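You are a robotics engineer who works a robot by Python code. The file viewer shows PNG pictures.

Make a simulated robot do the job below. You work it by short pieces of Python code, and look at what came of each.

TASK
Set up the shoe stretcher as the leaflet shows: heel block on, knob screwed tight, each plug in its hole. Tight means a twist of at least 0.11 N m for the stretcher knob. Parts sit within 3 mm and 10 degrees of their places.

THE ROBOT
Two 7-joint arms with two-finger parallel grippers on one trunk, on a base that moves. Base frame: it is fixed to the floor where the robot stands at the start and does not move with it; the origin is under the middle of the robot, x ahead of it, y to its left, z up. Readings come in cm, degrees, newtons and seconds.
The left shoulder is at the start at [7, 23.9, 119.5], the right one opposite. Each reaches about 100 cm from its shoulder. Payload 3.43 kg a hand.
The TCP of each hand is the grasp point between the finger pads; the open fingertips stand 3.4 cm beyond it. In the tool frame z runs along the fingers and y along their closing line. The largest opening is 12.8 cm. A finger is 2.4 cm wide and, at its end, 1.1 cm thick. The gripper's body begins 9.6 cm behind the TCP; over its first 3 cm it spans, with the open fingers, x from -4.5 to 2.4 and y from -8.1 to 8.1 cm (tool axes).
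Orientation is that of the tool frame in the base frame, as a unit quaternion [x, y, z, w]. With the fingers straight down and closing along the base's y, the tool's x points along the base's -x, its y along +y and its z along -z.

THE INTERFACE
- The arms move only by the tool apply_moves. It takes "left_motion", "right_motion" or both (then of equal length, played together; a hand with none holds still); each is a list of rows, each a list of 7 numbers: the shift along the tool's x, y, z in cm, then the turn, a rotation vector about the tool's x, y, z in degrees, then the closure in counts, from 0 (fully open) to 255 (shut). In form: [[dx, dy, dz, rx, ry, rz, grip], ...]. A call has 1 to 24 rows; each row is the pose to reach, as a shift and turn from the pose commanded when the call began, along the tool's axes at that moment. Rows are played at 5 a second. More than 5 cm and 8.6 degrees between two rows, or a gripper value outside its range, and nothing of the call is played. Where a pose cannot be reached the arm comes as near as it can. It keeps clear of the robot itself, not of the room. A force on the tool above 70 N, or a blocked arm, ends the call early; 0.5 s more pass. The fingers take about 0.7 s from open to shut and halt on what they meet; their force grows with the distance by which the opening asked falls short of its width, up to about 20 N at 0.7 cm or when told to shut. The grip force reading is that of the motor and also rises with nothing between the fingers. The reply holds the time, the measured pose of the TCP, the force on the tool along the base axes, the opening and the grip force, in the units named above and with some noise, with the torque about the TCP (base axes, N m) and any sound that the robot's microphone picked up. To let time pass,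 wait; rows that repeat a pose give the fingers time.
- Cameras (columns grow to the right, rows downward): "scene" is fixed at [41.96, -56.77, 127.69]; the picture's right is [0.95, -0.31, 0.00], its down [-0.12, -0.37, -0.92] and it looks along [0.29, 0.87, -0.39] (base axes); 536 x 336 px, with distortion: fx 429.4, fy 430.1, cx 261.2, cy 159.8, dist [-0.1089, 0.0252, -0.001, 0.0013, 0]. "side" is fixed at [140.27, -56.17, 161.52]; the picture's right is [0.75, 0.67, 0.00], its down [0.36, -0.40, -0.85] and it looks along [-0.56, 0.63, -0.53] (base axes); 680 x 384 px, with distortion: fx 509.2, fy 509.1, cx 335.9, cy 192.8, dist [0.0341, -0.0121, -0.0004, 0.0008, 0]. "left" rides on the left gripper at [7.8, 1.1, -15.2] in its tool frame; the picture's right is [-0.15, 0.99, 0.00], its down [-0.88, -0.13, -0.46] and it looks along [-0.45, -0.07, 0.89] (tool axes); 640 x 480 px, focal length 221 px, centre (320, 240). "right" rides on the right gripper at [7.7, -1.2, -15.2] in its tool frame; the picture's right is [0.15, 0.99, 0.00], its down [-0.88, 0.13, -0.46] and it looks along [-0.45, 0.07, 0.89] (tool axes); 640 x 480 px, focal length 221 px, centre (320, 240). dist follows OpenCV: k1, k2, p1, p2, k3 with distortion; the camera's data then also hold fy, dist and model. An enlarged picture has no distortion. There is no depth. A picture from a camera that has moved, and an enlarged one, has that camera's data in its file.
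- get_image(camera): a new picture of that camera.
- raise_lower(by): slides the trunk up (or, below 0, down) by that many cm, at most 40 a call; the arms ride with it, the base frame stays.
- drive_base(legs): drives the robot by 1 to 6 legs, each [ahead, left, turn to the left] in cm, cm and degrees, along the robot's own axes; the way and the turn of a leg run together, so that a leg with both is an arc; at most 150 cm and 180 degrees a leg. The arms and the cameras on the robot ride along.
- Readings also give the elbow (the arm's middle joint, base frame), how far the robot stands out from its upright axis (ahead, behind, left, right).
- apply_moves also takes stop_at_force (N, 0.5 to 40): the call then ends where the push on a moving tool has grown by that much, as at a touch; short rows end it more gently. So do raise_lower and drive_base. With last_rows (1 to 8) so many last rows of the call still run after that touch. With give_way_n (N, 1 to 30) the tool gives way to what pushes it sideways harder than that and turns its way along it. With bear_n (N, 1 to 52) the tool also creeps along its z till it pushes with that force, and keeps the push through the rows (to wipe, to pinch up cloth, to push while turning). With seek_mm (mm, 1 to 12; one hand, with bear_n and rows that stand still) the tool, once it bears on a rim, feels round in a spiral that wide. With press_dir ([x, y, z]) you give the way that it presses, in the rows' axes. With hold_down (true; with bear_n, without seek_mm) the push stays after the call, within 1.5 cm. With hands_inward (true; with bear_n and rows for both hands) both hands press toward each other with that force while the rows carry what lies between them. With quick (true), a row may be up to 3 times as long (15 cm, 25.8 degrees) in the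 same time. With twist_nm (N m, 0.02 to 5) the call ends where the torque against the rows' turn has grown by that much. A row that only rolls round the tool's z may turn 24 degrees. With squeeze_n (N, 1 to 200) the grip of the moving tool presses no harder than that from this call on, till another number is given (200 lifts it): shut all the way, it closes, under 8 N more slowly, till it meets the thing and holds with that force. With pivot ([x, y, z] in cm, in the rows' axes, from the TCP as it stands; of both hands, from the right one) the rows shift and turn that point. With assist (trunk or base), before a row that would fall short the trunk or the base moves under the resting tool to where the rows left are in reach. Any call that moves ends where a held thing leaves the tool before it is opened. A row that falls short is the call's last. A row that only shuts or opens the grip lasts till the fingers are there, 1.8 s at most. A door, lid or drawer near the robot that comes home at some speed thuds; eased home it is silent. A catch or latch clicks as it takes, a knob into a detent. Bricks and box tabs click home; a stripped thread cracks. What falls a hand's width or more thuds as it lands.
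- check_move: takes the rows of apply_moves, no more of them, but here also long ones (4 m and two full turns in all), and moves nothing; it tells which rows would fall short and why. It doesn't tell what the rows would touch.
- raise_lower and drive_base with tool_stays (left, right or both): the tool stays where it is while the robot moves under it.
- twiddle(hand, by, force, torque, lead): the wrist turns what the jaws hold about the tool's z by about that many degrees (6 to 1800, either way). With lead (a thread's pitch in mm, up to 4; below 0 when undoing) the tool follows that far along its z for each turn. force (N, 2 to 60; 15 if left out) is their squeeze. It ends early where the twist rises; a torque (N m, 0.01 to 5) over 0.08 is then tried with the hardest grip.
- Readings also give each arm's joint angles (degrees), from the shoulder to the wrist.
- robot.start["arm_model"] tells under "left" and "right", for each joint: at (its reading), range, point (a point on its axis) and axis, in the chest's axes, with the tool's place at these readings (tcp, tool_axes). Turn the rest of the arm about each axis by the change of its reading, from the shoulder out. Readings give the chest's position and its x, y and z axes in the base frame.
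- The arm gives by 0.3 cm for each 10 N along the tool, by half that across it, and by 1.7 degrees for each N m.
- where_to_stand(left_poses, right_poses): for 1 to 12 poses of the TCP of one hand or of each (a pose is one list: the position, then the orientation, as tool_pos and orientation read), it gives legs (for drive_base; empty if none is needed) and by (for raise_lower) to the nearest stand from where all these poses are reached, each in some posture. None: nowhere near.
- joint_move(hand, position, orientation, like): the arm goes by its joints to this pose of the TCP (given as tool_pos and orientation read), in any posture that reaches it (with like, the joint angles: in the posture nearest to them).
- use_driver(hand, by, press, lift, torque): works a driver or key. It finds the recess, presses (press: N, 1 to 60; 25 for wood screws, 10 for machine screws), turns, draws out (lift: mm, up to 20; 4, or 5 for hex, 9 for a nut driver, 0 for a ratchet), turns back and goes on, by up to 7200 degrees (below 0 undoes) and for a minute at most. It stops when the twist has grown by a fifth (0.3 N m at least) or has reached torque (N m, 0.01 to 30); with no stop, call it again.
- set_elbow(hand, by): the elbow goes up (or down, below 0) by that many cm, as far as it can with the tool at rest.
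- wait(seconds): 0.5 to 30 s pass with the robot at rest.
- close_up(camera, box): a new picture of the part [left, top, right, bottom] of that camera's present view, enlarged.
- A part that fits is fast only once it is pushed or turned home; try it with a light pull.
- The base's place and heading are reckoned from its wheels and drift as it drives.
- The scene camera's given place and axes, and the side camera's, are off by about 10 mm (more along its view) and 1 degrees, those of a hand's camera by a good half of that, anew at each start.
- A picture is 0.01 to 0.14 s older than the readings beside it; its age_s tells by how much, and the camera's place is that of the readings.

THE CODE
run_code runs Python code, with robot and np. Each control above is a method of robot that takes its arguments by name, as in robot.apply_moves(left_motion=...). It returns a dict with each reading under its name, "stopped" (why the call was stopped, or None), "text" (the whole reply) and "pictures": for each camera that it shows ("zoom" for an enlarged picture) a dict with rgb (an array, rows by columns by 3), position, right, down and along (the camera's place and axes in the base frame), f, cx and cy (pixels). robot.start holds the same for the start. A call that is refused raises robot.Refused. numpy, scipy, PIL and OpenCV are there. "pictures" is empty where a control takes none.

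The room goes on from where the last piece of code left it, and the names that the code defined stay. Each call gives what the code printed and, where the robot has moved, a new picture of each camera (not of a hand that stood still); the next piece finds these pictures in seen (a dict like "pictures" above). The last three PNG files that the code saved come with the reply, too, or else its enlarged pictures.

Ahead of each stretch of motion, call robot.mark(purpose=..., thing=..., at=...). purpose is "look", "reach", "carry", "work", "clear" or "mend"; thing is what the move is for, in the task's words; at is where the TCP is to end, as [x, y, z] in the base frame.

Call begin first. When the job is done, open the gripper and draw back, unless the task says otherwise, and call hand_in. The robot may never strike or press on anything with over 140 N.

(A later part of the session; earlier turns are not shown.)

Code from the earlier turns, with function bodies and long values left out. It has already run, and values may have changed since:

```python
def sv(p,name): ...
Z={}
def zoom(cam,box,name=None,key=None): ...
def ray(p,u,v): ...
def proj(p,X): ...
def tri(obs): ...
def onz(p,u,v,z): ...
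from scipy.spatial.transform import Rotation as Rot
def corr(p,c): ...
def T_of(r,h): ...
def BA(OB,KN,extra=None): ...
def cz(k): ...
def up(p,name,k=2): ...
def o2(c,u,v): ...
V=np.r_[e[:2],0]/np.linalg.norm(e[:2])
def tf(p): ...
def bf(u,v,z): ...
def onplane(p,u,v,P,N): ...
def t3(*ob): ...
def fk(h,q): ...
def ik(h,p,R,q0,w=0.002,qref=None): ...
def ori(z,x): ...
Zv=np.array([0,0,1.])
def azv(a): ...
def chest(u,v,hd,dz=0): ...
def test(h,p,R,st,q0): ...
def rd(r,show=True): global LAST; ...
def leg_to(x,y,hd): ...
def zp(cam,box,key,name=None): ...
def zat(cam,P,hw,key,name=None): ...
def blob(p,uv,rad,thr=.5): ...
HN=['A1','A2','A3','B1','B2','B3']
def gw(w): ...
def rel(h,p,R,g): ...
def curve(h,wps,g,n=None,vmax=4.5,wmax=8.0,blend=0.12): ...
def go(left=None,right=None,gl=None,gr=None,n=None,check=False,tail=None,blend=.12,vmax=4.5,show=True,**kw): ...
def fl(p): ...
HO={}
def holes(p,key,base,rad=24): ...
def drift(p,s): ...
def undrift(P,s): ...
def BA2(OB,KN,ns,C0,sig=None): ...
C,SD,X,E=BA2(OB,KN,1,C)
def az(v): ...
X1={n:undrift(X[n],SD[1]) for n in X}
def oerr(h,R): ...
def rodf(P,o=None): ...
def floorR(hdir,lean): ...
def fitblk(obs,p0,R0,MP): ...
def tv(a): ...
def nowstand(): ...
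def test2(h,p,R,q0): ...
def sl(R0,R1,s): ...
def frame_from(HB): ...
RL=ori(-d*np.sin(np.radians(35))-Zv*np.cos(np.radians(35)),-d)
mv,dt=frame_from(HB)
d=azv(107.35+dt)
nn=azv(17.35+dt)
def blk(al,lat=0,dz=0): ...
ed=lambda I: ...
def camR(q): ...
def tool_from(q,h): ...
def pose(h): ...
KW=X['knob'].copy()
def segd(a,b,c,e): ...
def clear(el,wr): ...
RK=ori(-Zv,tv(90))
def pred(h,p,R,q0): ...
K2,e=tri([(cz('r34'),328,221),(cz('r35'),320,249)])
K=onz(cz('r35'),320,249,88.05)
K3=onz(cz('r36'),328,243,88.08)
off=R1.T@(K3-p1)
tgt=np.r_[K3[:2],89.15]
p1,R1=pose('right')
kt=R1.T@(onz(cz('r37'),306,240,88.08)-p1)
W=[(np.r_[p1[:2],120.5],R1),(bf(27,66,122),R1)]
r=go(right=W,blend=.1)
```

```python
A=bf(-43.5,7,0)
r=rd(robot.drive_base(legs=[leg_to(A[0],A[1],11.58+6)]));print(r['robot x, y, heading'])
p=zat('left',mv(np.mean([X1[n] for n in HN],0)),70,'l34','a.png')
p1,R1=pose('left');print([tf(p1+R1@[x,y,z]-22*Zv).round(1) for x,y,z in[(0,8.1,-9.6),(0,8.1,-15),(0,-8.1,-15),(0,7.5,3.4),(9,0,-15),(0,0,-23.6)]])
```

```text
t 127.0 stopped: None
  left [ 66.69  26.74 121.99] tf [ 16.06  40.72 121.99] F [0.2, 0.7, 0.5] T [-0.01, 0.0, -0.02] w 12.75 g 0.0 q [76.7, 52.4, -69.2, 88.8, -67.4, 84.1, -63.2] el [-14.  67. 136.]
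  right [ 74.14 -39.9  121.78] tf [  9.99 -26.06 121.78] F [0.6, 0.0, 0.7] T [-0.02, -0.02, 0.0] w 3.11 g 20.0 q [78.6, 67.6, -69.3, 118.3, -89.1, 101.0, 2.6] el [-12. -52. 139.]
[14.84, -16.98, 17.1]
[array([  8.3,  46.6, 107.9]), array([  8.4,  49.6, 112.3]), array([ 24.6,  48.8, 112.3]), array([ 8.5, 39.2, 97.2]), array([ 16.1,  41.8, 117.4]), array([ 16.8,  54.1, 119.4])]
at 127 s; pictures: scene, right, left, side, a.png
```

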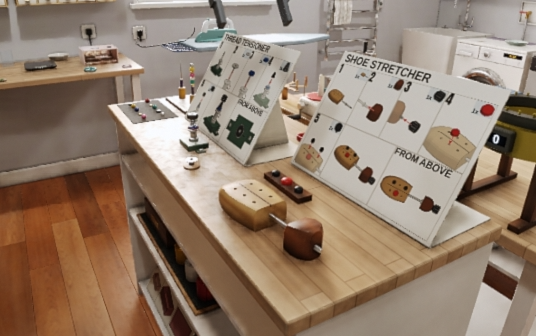

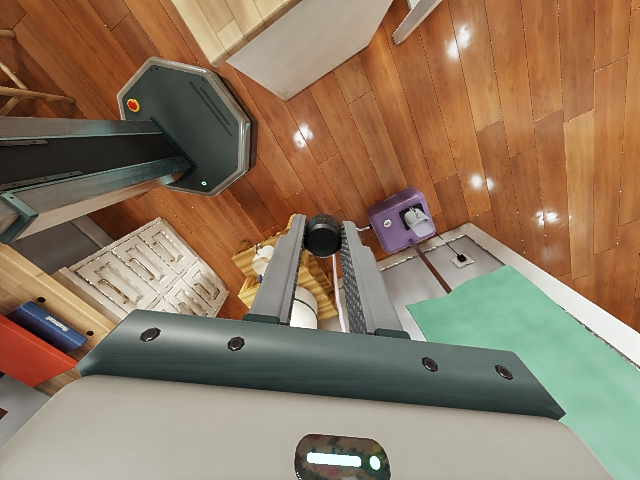

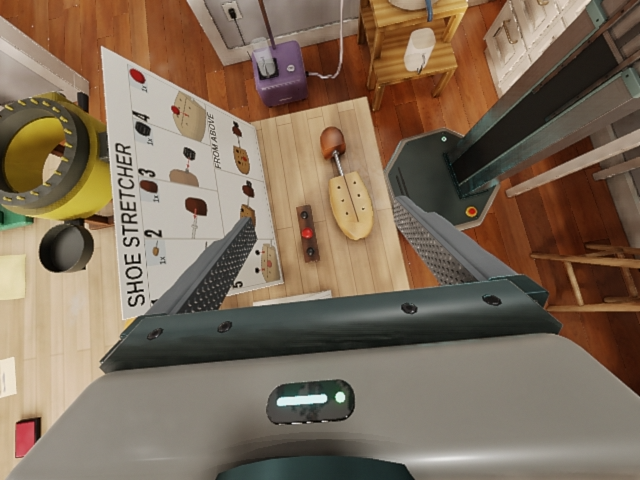

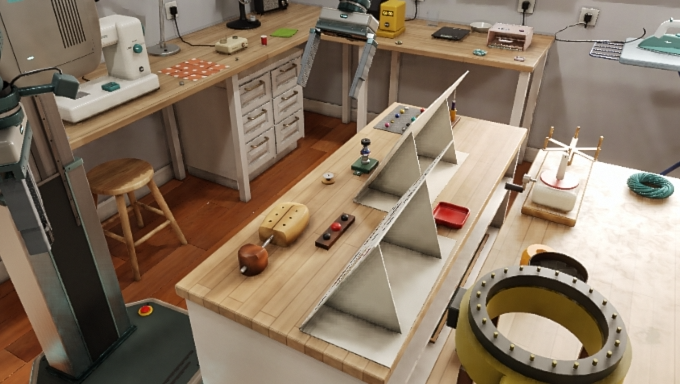

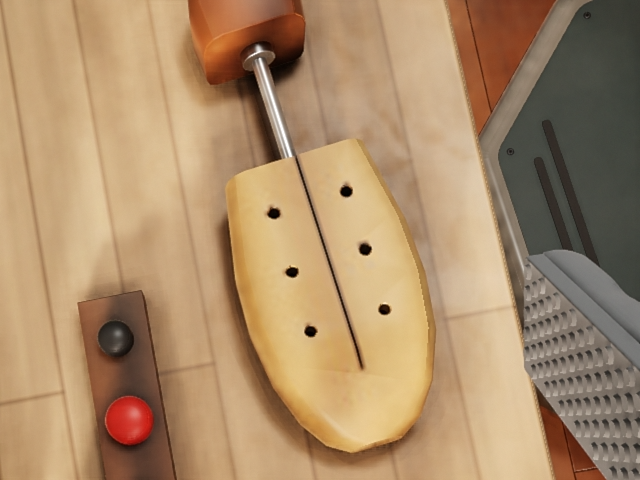

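```python
p=cz('l34');px={'A1':(346,191),'A2':(365,249),'A3':(384,309),'B1':(273,213),'B2':(292,272),'B3':(310,331)}
HB={n:onz(p,*px[n],89.46) for n in HN};mv,dt=frame_from(HB);print(dt,tf(HB['A2']),tf(X1['A2']))
r=rd(robot.raise_lower(by=-22))
def find_body(key,name=None,hw=65,rad=34,cam='left',skip=()):
    global mv,dt,d,nn,HB
    base={n:mv(X1[n]) for n in HN}
    p=zat(cam,np.mean([base[n] for n in HN],0),hw,key,name);holes(p,key,base,rad)
    HB={n:onz(p,*HO[key][n],89.46) for n in HO[key] if n not in skip};mv,dt=frame_from(HB);d=azv(107.35+dt);nn=azv(17.35+dt);print('heading',107.35+dt,'A2',tf(mv(X1['A2'])))
find_body('l35','a.png')
g=corr(robot.get_image(camera='left')['pictures']['left'],C['left']);Z['gl']=g;up(g,'b.png')
```

```text
0.5068090199766653 [ 8.041 28.026 89.46 ] [ 8.034 27.274 89.472]
t 130.3 stopped: None
  left [ 66.7   26.63 100.14] tf [ 16.05  40.61 100.14] F [-0.2, 0.6, 0.8] T [0.03, -0.01, 0.04] w 12.75 g 0.1 q [76.8, 52.3, -69.2, 88.6, -67.4, 84.2, -63.2] el [-14.  67. 115.]
  right [ 73.89 -40.09  99.82] tf [  9.7  -26.2   99.82] F [-0.1, -0.1, 0.4] T [-0.01, -0.03, 0.0] w 3.11 g 19.8 q [78.6, 67.6, -69.3, 118.2, -89.1, 101.0, 2.5] el [-12. -52. 117.]
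l35 A1 [355.9 111.7] [-0.07 -0.12  0.  ]
l35 A2 [391.9 215.2] [-0.07 -0.12  0.  ]
l35 A3 [429.6 324.7] [-0.06 -0.1   0.  ]
l35 B1 [221.4 154.3] [-0.09 -0.13  0.  ]
l35 B2 [255.4 259.5] [-0.09 -0.13  0.  ]
l35 B3 [290.4 366.8] [-0.07 -0.12  0.  ]
heading 107.76888211168927 A2 [ 7.958 27.932 89.472]
at 130 s; pictures: scene, right, left, side, a.png, b.png
```

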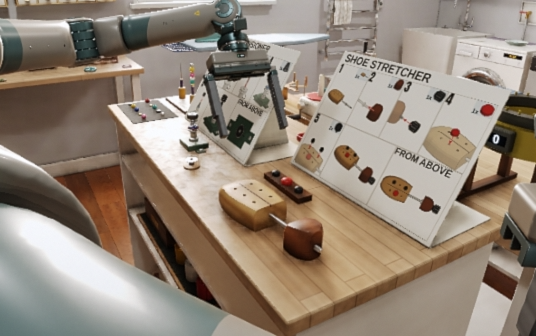

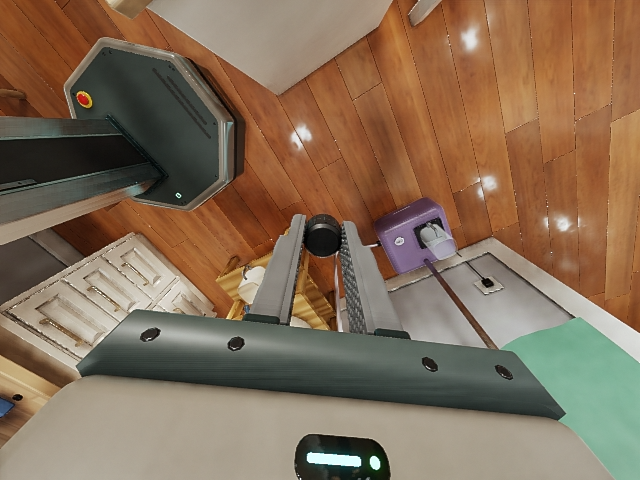

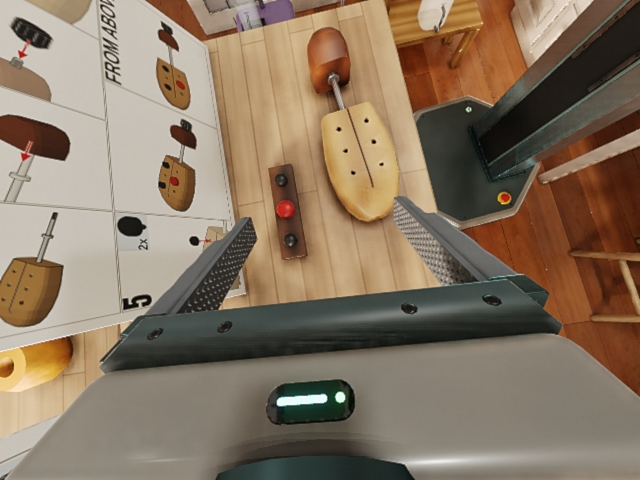

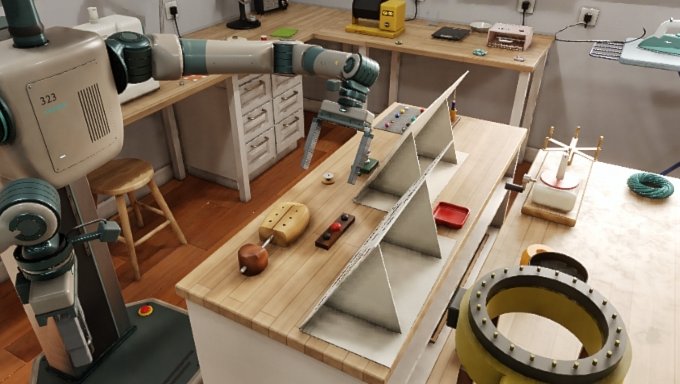

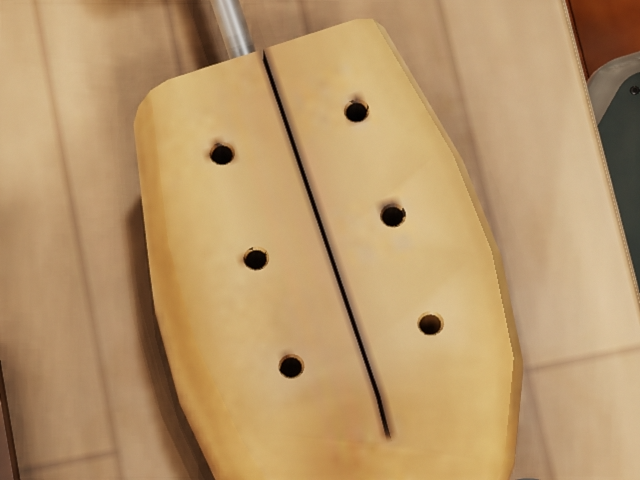

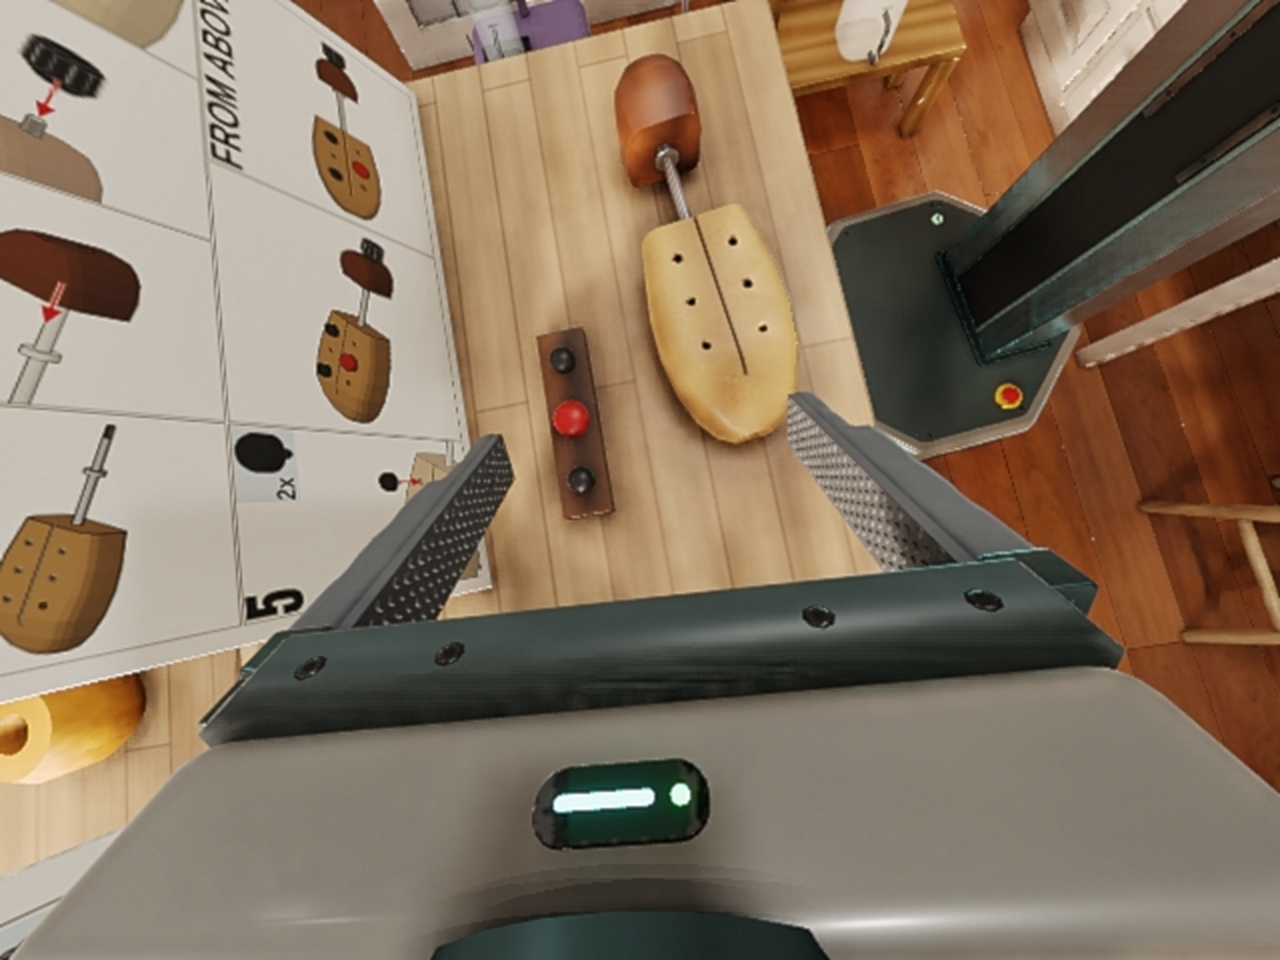

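```python
g=Z['gl'];Ea=onz(g,295,17.8,84.87);Eb=onz(g,360,2.3,84.87);print('table end',tf(Ea),tf(Eb))
COL=mv(X1['collar']);COL[2]=87.32;BK=COL-5.35*d;print('block back',tf(BK))
vend=(tf(Ea)[1]+tf(Eb)[1])/2;slide=(tf(BK)[1]-vend-0.0)/(d@V);print('slide',slide)
RL=ori(-d*np.sin(np.radians(35))-Zv*np.cos(np.radians(35)),-d);PL=mv((X1['A2']+X1['B2'])/2)+2*d;PL[2]=88.95
RS=ori(d,Zv);TIP=COL-(6.72+slide)*d;MOUTH=4.35
PS=TIP-(MOUTH+6)*d
print(tf(PS))
WL=[(PL-RL[:,2]*6.5,RL),(PL,RL)];WR=[(PS,RS)]
M=go(left=WL,right=WR,gl=gw(11.8),check=True);print(len(M['left_motion']))
pl_,Rl_=pose('left')
for w in np.array(M['left_motion'])[::2]:
    P=pl_+Rl_@w[:3];R=Rl_@Rot.from_rotvec(w[3:6],degrees=True).as_matrix();print([tf(P+R@[-1.2,y,3.4]).round(1) for y in(-6,6)])
```

```text
table end [15.16   0.243 84.87 ] [ 4.007  0.417 84.87 ]
block back [11.804 10.192 87.32 ]
slide 9.919890343162592
[ 14.139 -11.322  87.32 ]
every row is in reach
16
[array([21.8, 39.1, 96.5]), array([ 9.8, 39.7, 96.5])]
[array([20.5, 38. , 95.4]), array([ 8.5, 38.2, 95.4])]
[array([19. , 36.7, 94. ]), array([ 7. , 36.5, 94. ])]
[array([17.5, 35.4, 92.7]), array([ 5.5, 34.7, 92.7])]
[array([16.1, 34.1, 91.3]), array([ 4.1, 33. , 91.3])]
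[array([15.5, 32.7, 89.6]), array([ 3.5, 31.4, 89.6])]
[array([15.5, 31.3, 87.6]), array([ 3.6, 30. , 87.6])]
[array([15.7, 30. , 85.7]), array([ 3.8, 28.7, 85.7])]
at 130 s; pictures: scene, side
```

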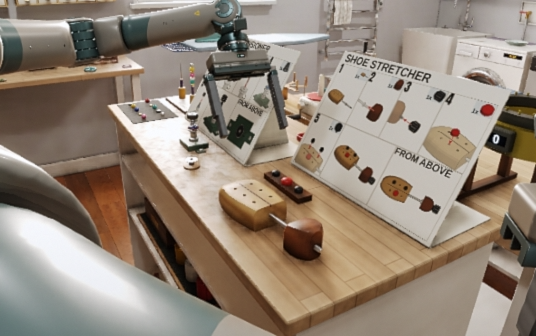

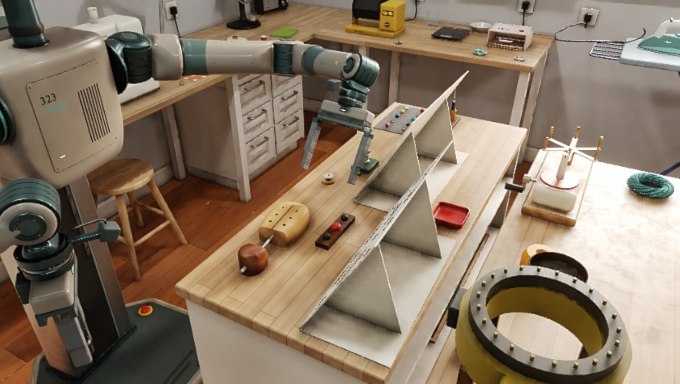

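```python
robot.mark(purpose='carry',thing='stretcher knob',at=fl(TIP-MOUTH*d))
r=go(left=WL,right=WR,gl=gw(11.8),tail={'left':[255],'right':[255]})
print(pose('left')[0]-PL,pose('right')[0]-PS,oerr('right',RS));print([l for l in r['text'].split('\n') if 'allow' in l or 'heard' in l])
zat('right',COL-6*d,45,'r39','a.png')
```

```text
t 134.8 stopped: None
  left [62.42 15.13 88.68] tf [ 9.55 30.2  88.68] F [0.5, -1.3, -0.1] T [-0.04, -0.1, 0.02] w 9.37 g 19.7 q [65.6, 53.1, -75.0, 110.0, -83.6, 62.0, -39.8] el [-16.  67. 109.]
  right [ 75.14 -24.48  87.09] tf [ 14.06 -11.16  87.09] F [-0.1, -0.6, 0.0] T [0.01, -0.04, 0.04] w 3.11 g 19.7 q [33.8, 52.1, -50.9, 79.1, -24.3, 71.9, -105.5] el [-14. -45.  98.]
[-0.217  0.179 -0.192] [-0.121  0.162 -0.073] [ 0.05  0.07 -0.07]
["left joints allow a turn about the tool's z of: [130.0, -210.0]", "right joints allow a turn about the tool's z of: [320.0, -90.0]"]
at 135 s; pictures: scene, right, left, side, a.png
```

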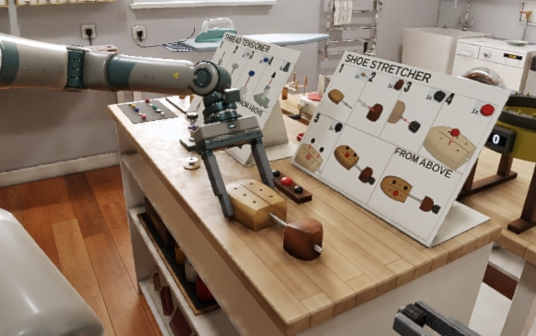

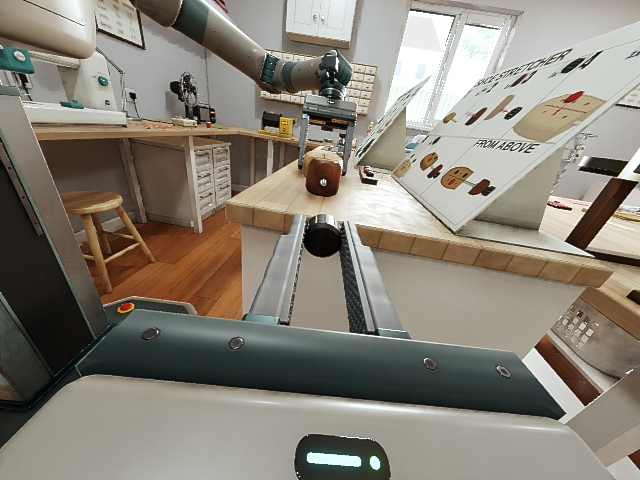

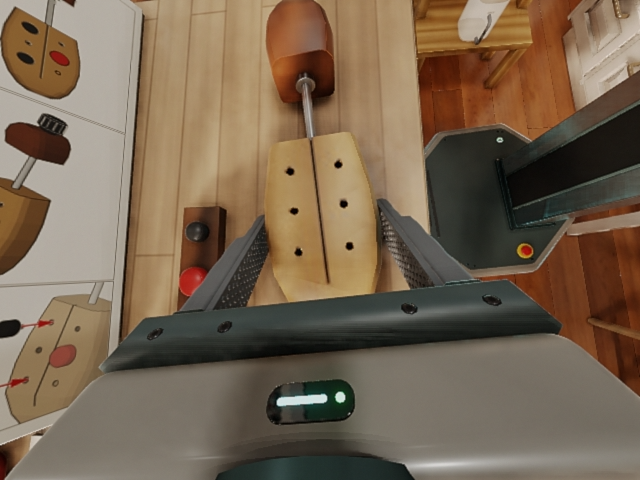

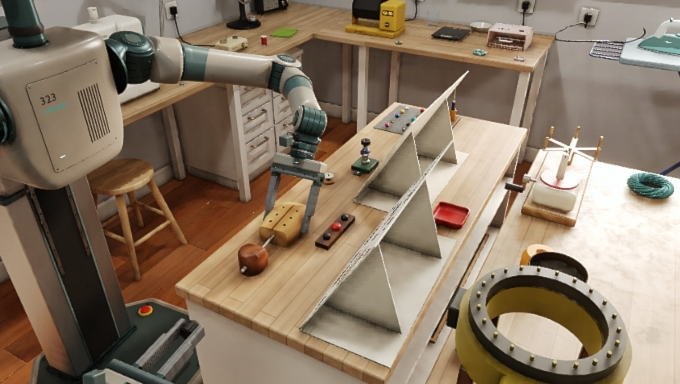

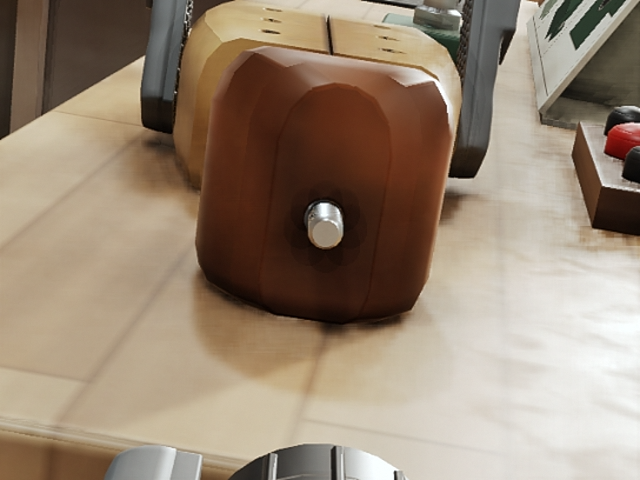

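```python
find_body('l36',hw=70,rad=36)
COL=mv(X1['collar']);COL[2]=87.32
print('tip by right cam',rodf(onplane(cz('r39'),326,233,COL-6.72*d,d)))
pl_,Rl_=pose('left');HOME_L=(pl_.copy(),Rl_.copy());slide=9.6
robot.mark(purpose='work',thing='shoe stretcher',at=fl(pl_-slide*d))
r=go(left=[(pl_-slide*d+.04*Zv,Rl_)],n=8)
mv0=mv;mv=(lambda P,f=mv0,s=slide*d.copy():f(P)-s);find_body('l37',hw=70,rad=36)
COL=mv(X1['collar']);COL[2]=87.32;TIP=COL-6.72*d
zat('right',TIP,45,'r40','a.png');zat('scene',TIP-3*d,50,'sc17','b.png');zat('side',TIP-3*d,50,'sd20','c.png')
```

```text
l36 A1 [416.5  58.2] [-0.13  0.21  0.  ]
l36 A2 [441.4 237.6] [-0.13  0.19  0.  ]
l36 A3 [467.7 430.4] [-0.12  0.18  0.  ]
l36 B1 [196.3  90. ] [-0.13  0.2   0.  ]
l36 B2 [215.3 270.7] [-0.14  0.19  0.  ]
l36 B3 [235.9 459.2] [-0.14  0.18  0.  ]
heading 107.8473501690453 A2 [ 7.866 28.147 89.472]
tip by right cam [-6.72   0.077  0.352]
t 136.8 stopped: None
  left [65.7   5.99 88.81] tf [10.93 20.59 88.81] F [1.0, 0.9, -3.3] T [0.06, 0.05, -0.01] w 9.37 g 19.5 q [67.0, 41.8, -76.6, 110.2, -91.7, 61.8, -26.8] el [-10.  62. 107.]
  right [ 75.17 -24.51  87.08] tf [ 14.09 -11.19  87.08] F [-0.2, -0.1, -1.2] T [-0.01, 0.02, -0.01] w 3.11 g 20.0 q [33.7, 52.1, -50.9, 79.2, -24.3, 71.9, -105.5] el [-14. -46.  97.]
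l37 B1 [173.5  63. ] [ 0.3  -0.15  0.  ]
l37 B2 [192.5 243.9] [ 0.3  -0.17  0.  ]
heading 108.06413084284563 A2 [ 9.168 18.38  89.472]
at 137 s; pictures: scene, right, left, side, a.png, b.png, c.png
```

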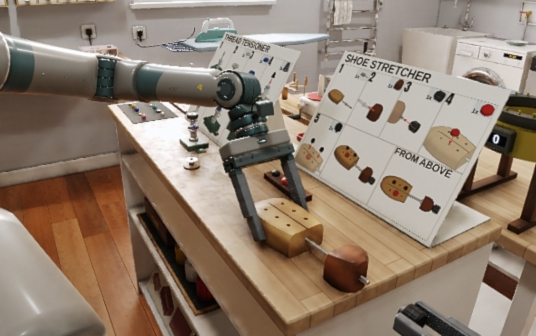

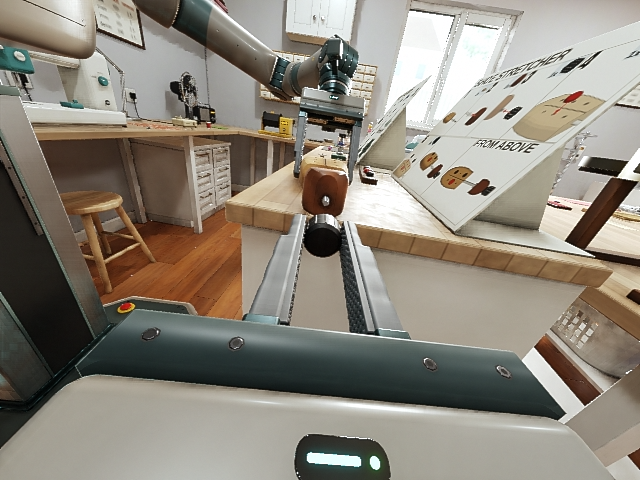

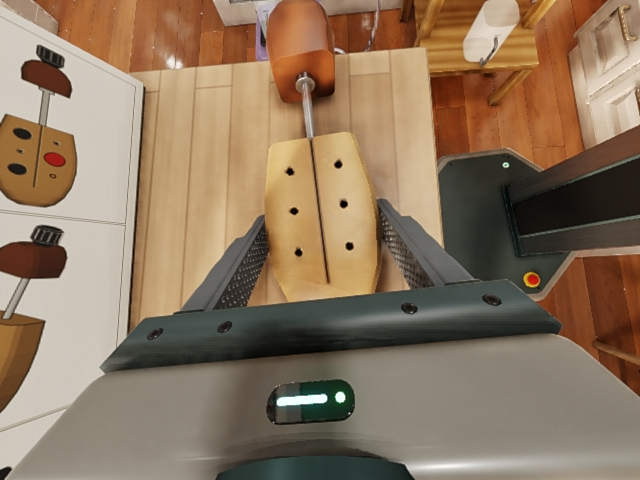

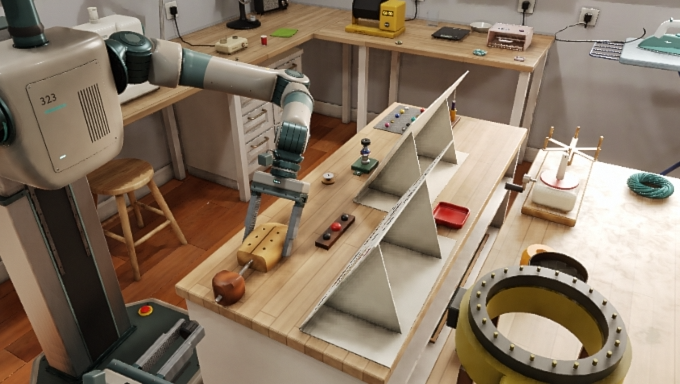

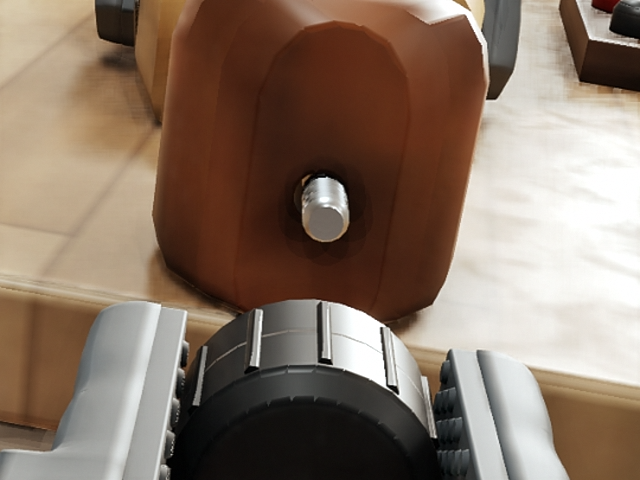

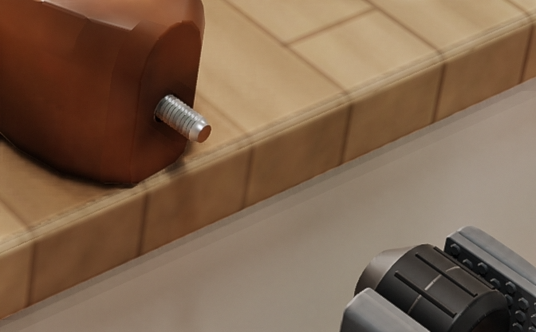

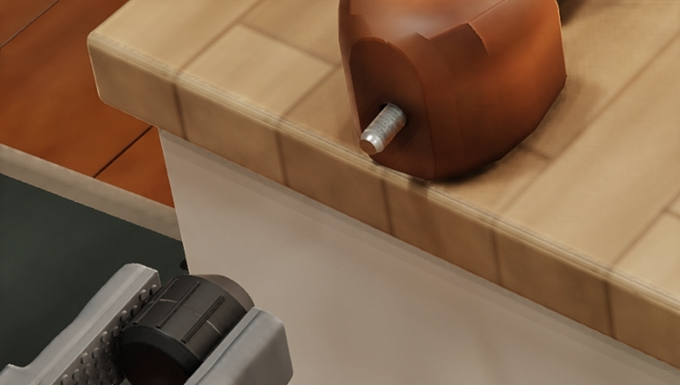

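```python
tw,e=tri([(cz('sc17'),204,133),(cz('sd20'),368,146)]);print('tip world',tw,tf(tw),e,'odo',TIP)
print('thread root',tri([(cz('sc17'),166,106),(cz('sd20'),394,116)]))
pc,Rc=pose('right')
for al in(-.3,0,.3): print(al,Rc.T@(onplane(cz('r40'),326,222,TIP+al*d,d)-pc))
print('model tip in tool',Rc.T@(TIP-pc), 'rod dir in tool',Rc.T@d)
Kw=pc+Rc@[0,0,1.15]+(tw-TIP)
zat('scene',Kw,36,'sc18','a.png');zat('side',Kw+2*d,40,'sd21','b.png');zat('side',tw+9*d,70,'sd22','c.png')
```

```text
tip world [ 72.163 -15.511  87.326] [12.945 -1.775 87.326] [0.02, 0.02] odo [ 72.256 -14.397  87.32 ]
thread root (array([ 71.718, -14.173,  87.327]), [0.02, 0.02])
-0.3 [ 0.516  0.229 10.198]
0 [ 0.423  0.248 10.498]
0.3 [ 0.33   0.267 10.798]
model tip in tool [ 0.066  0.306 10.498] rod dir in tool [-0.001 -0.006  1.   ]
at 137 s; pictures: a.png, b.png, c.png
```

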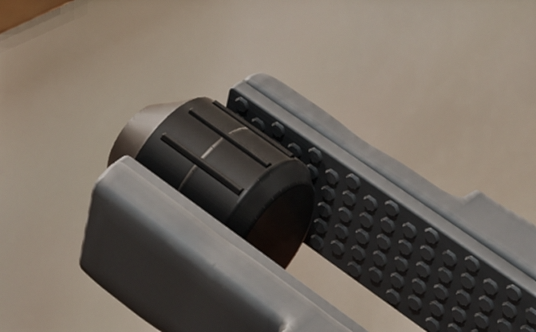

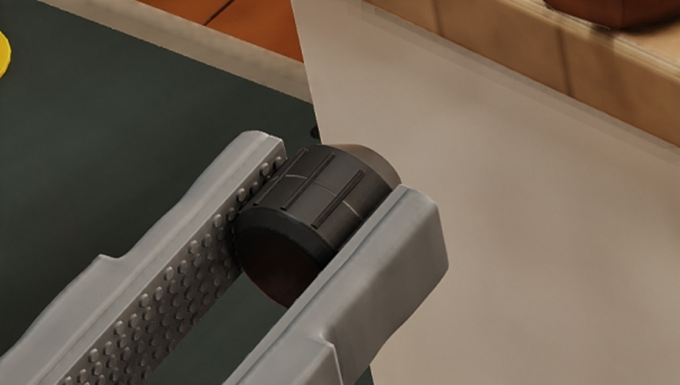

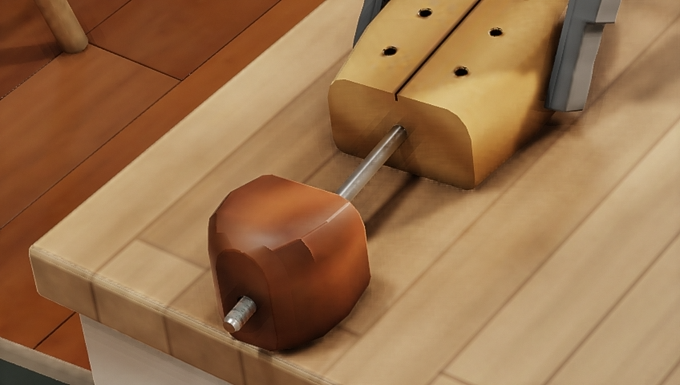

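```python
for nm,a,b in[('L tip',(128,155),(284,138)),('R tip',(231,90),(400,184)),('rib back',(268,167),(282,208)),('rib front',(190,112),(333,156))]:
    P,e=tri([(cz('sc18'),*a),(cz('sd21'),*b)]);print(nm,'rel tip in tool axes',Rc.T@(P-tw),e)
p=cz('r38');pp,RR_=tool_from(Z['r38'],'right')
for u,v in[(324,112),(323,58)]:
    o,dd=ray(p,u,v);o=RR_.T@(o-pp);dd=RR_.T@dd;print('rib in tool',o+dd*(1.76-o[0])/dd[0])
```

```text
L tip rel tip in tool axes [ 0.893 -2.03  -7.143] [0.04, 0.04]
R tip rel tip in tool axes [ 0.813  1.228 -7.187] [0.02, 0.02]
rib back rel tip in tool axes [ 1.277 -0.479 -9.144] [0.01, 0.01]
rib front rel tip in tool axes [ 1.225 -0.416 -7.353] [0.0, 0.0]
rib in tool [ 1.76  -0.113  1.143]
rib in tool [ 1.76  -0.101  3.03 ]
at 137 s; pictures: none, as the robot has not moved
```

```python
robot.mark(purpose='carry',thing='stretcher knob',at=fl(pc+Rc@[.43,.35,6.1]))
r=go(right=[(pc+Rc@[.43,.35,5.5],Rc)],n=6)
pc,Rc=pose('right')
zat('scene',tw-2*d,36,'sc19','a.png');zat('side',tw-1.5*d,40,'sd23','b.png')
```

```text
t 138.4 stopped: None
  left [65.7   5.98 88.81] tf [10.93 20.58 88.81] F [0.6, -0.1, -5.1] T [0.02, 0.03, 0.0] w 9.37 g 20.1 q [67.0, 41.8, -76.6, 110.2, -91.7, 61.8, -26.8] el [-10.  62. 107.]
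  right [ 73.9  -19.33  87.59] tf [13.88 -5.86 87.59] F [1.0, 0.2, 0.1] T [-0.01, -0.01, -0.01] w 3.11 g 19.6 q [34.3, 49.3, -51.7, 84.0, -26.8, 65.1, -102.7] el [-13. -44.  96.]
at 138 s; pictures: scene, right, side, a.png, b.png
```

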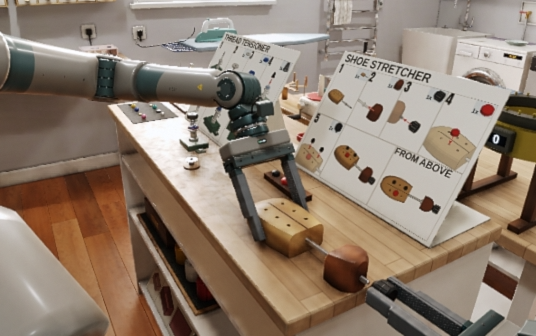

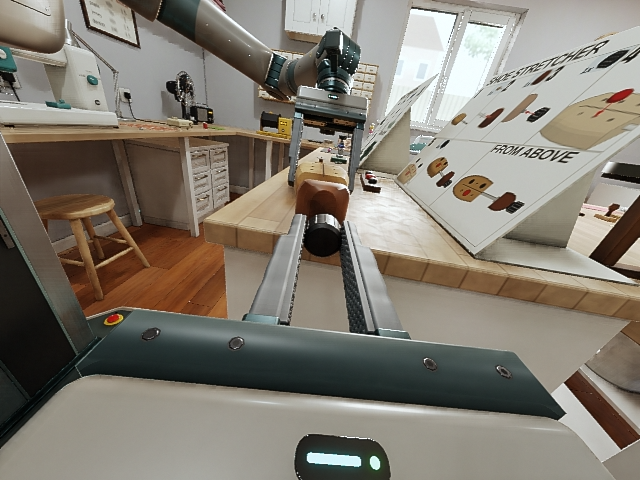

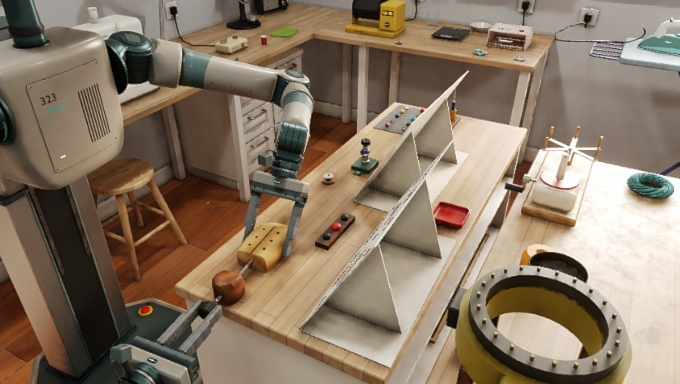

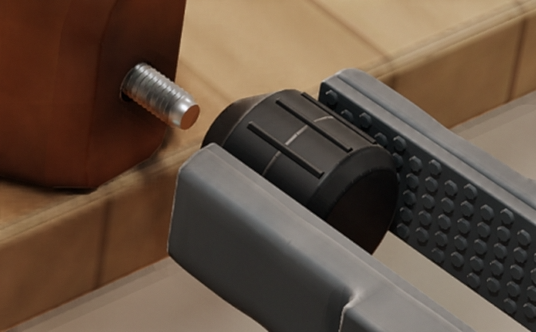

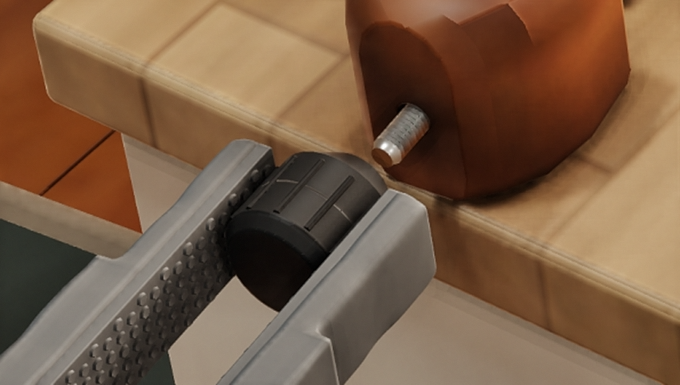

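```python
tw,e=tri([(cz('sc19'),189,118),(cz('sd23'),382,157)]);print(tw,e)
for nm,a,b,m in[('L tip',(214,143),(270,147),(1.2,-1.63,3.4)),('R tip',(321,83),(391,188),(1.2,1.63,3.4)),('rib back',(351,150),(276,213),(1.76,-.05,1.2)),('rib front',(277,101),(326,160),(1.76,-.04,3.03))]:
    P,e=tri([(cz('sc19'),*a),(cz('sd23'),*b)]);print(nm,'tip in tool',np.array(m)-Rc.T@(P-tw),e)
```

```text
[ 72.143 -15.561  87.311] [0.02, 0.02]
L tip tip in tool [-0.21  -0.001  5.255] [0.01, 0.01]
R tip tip in tool [-0.11  -0.065  5.21 ] [0.02, 0.02]
rib back tip in tool [-0.015 -0.071  5.027] [0.02, 0.02]
rib front tip in tool [ 0.035 -0.106  4.993] [0.02, 0.02]
at 138 s; pictures: none, as the robot has not moved
```

```python
robot.mark(purpose='work',thing='stretcher knob',at=fl(pc+Rc@[0,0,1.0]))
rows=[[-.05,-.06,z,0,0,0,255] for z in (.2,.4,.55,.7,.82,.94,1.06,1.18,1.3,1.42,1.54,1.66)]
r=rd(robot.apply_moves(right_motion=rows,stop_at_force=4))
p1,R1=pose('right');print(Rc.T@(p1-pc))
zat('scene',tw-2*d,36,'sc20','a.png');zat('side',tw-1.5*d,40,'sd24','b.png')
```

```text
t 141.2 stopped: None
  left [65.7   5.99 88.82] tf [10.93 20.59 88.82] F [-1.2, 0.4, -2.3] T [0.02, 0.02, -0.02] w 9.37 g 19.7 q [66.9, 41.9, -76.6, 110.2, -91.7, 61.7, -26.8] el [-10.  62. 107.]
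  right [ 73.26 -17.63  87.53] tf [13.59 -4.07 87.53] F [-0.3, 1.0, -0.6] T [-0.01, -0.02, 0.0] w 3.11 g 20.0 q [34.2, 48.3, -52.0, 85.3, -27.7, 63.0, -102.1] el [-13. -43.  96.]
[0.058 0.026 1.859]
at 141 s; pictures: scene, right, side, a.png, b.png
```

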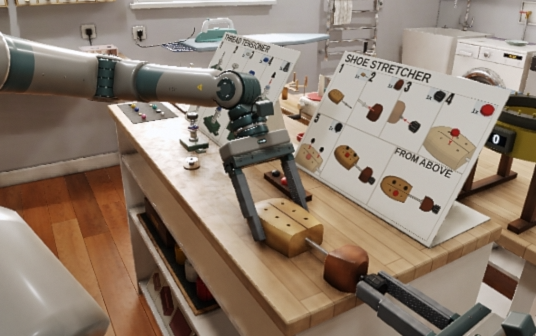

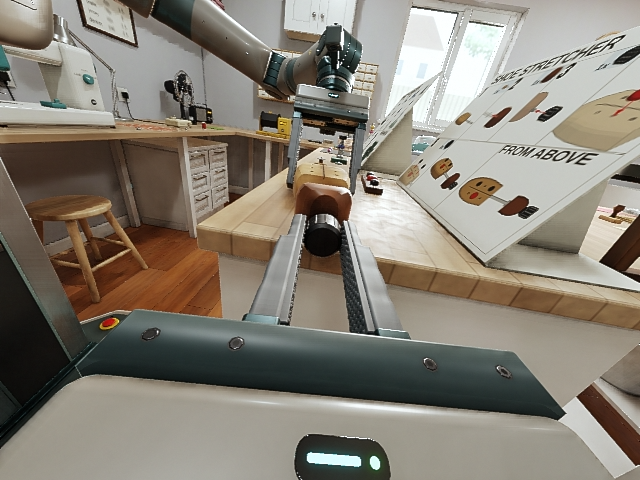

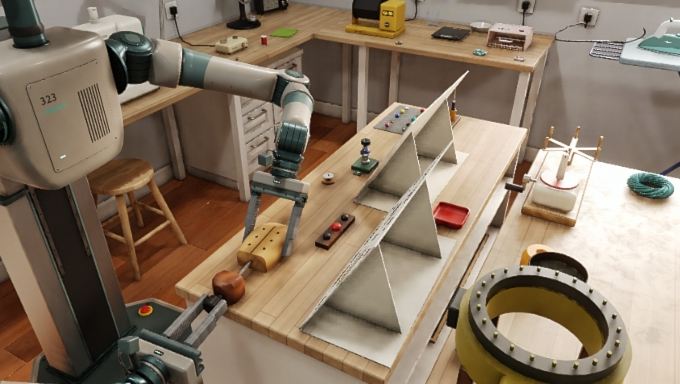

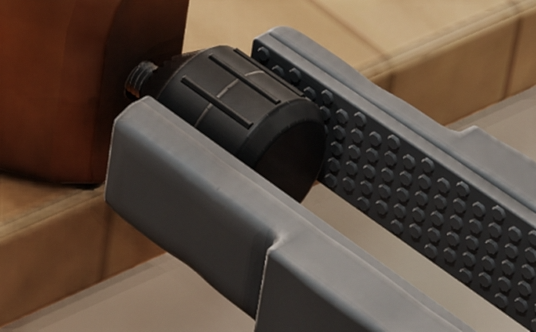

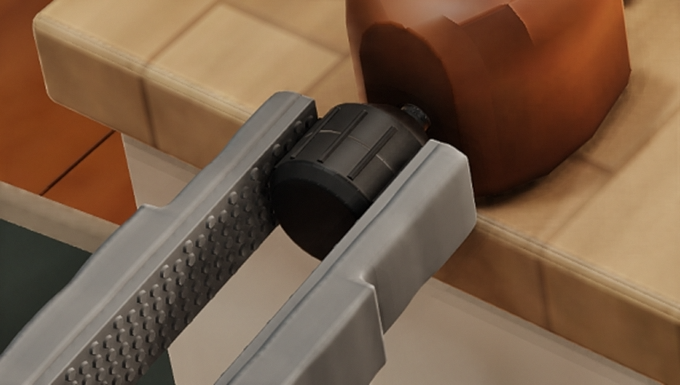

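```python
for nm,a,b,m in[('rib back',(279,102),(321,165),(1.76,-.05,1.2)),('rib front',(209,56),(367,112),(1.76,-.04,3.03))]:
    P,e=tri([(cz('sc20'),*a),(cz('sd24'),*b)]);print(nm,'tip in tool',np.array(m)-Rc.T@(P-tw),e)
pc,Rc=pose('right')
rows=[[0,0,z,0,0,0,255] for z in np.arange(1,9)*.1]
r=rd(robot.apply_moves(right_motion=rows,stop_at_force=4));print([l for l in r['text'].split('\n') if 'allow' in l or 'heard' in l])
p1,R1=pose('right');print(Rc.T@(p1-pc))
zat('scene',tw-2*d,36,'sc21','a.png');zat('side',tw-1.5*d,40,'sd25','b.png')
```

```text
rib back tip in tool [ 0.057 -0.073  3.282] [0.02, 0.02]
rib front tip in tool [ 0.066 -0.053  3.268] [0.01, 0.01]
t 143.2 stopped: stopped in row 8 (right hand): the force on the tool changed by as much as was asked; the commanded pose now lies on the row's line, as far along as the tool got
  left [65.6   6.05 88.74] tf [10.84 20.67 88.74] F [0.3, 0.7, 0.1] T [-0.06, -0.04, -0.02] w 9.37 g 19.5 q [66.9, 42.0, -76.5, 110.1, -91.4, 61.7, -27.2] el [-10.  62. 107.]
  right [ 73.2  -17.37  87.64] tf [13.59 -3.8  87.64] F [0.6, -1.4, -2.2] T [-0.11, -0.03, 0.07] w 3.11 g 20.6 q [34.3, 48.1, -52.1, 85.7, -28.0, 62.5, -101.7] el [-13. -44.  96.]
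["right joints allow a turn about the tool's z of: [320.0, -90.0]"]
[-0.077  0.002  0.266]
at 143 s; pictures: scene, right, side, a.png, b.png
```

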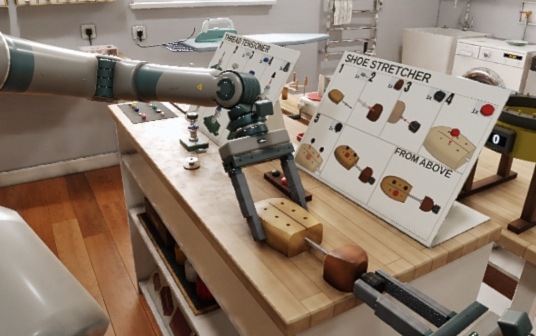

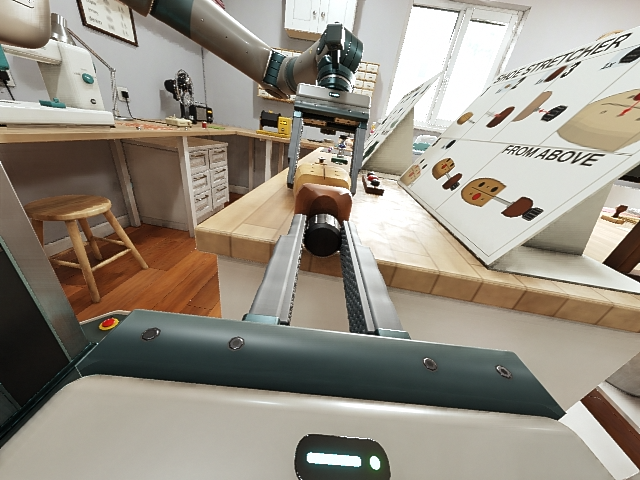

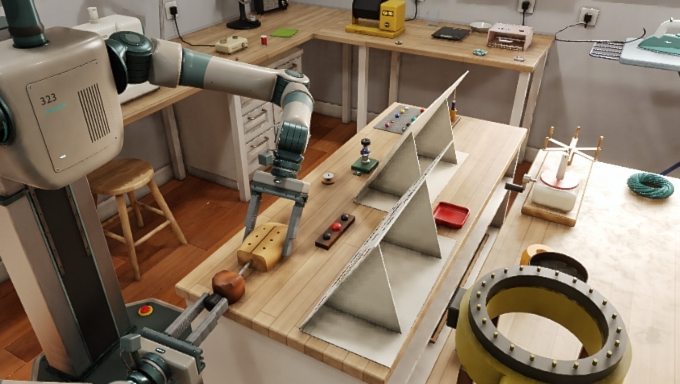

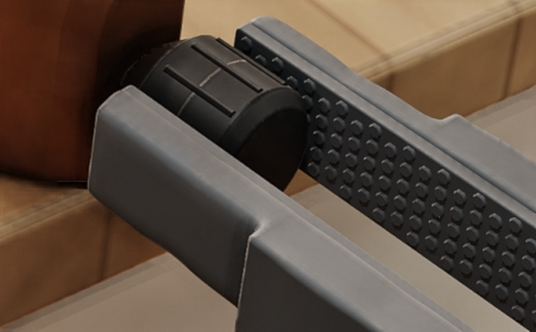

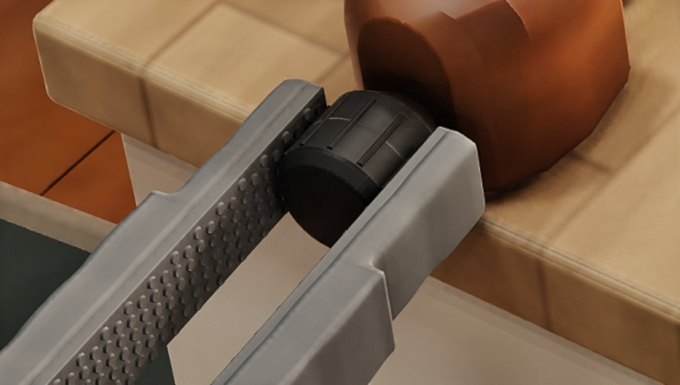

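```python
pc,Rc=pose('right')
rows=[[0,0,0,0,0,a,255] for a in (0,10,28,48,70,92,114,136,158,178)]
r=rd(robot.apply_moves(right_motion=rows,bear_n=4,twist_nm=.12));print([l for l in r['text'].split('\n') if 'allow' in l or 'heard' in l or 'went' in l])
p1,R1=pose('right');print(Rc.T@(p1-pc),Rot.from_matrix(Rc.T@R1).as_rotvec(degrees=True))
zat('scene',tw-2*d,36,'sc22','a.png');zat('side',tw-1.5*d,40,'sd26','b.png')
```

```text
t 146.2 stopped: None
  left [65.49  6.27 88.83] tf [10.78 20.9  88.83] F [-0.2, 4.1, 0.3] T [0.05, -0.05, -0.08] w 9.37 g 20.4 q [66.9, 42.1, -76.5, 110.2, -91.4, 61.8, -27.1] el [-11.  62. 107.]
  right [ 73.23 -17.1   87.59] tf [13.67 -3.55 87.59] F [1.4, -4.6, -2.0] T [-0.11, -0.04, 0.05] w 3.11 g 19.7 q [58.1, 52.9, -91.8, 85.8, 0.5, 57.5, 53.9] el [ -8. -45. 105.]
["right joints allow a turn about the tool's z of: [150.0, -270.0]"]
[ 0.045 -0.013  0.152] [ -0.216   0.133 177.581]
at 146 s; pictures: scene, right, side, a.png, b.png
```

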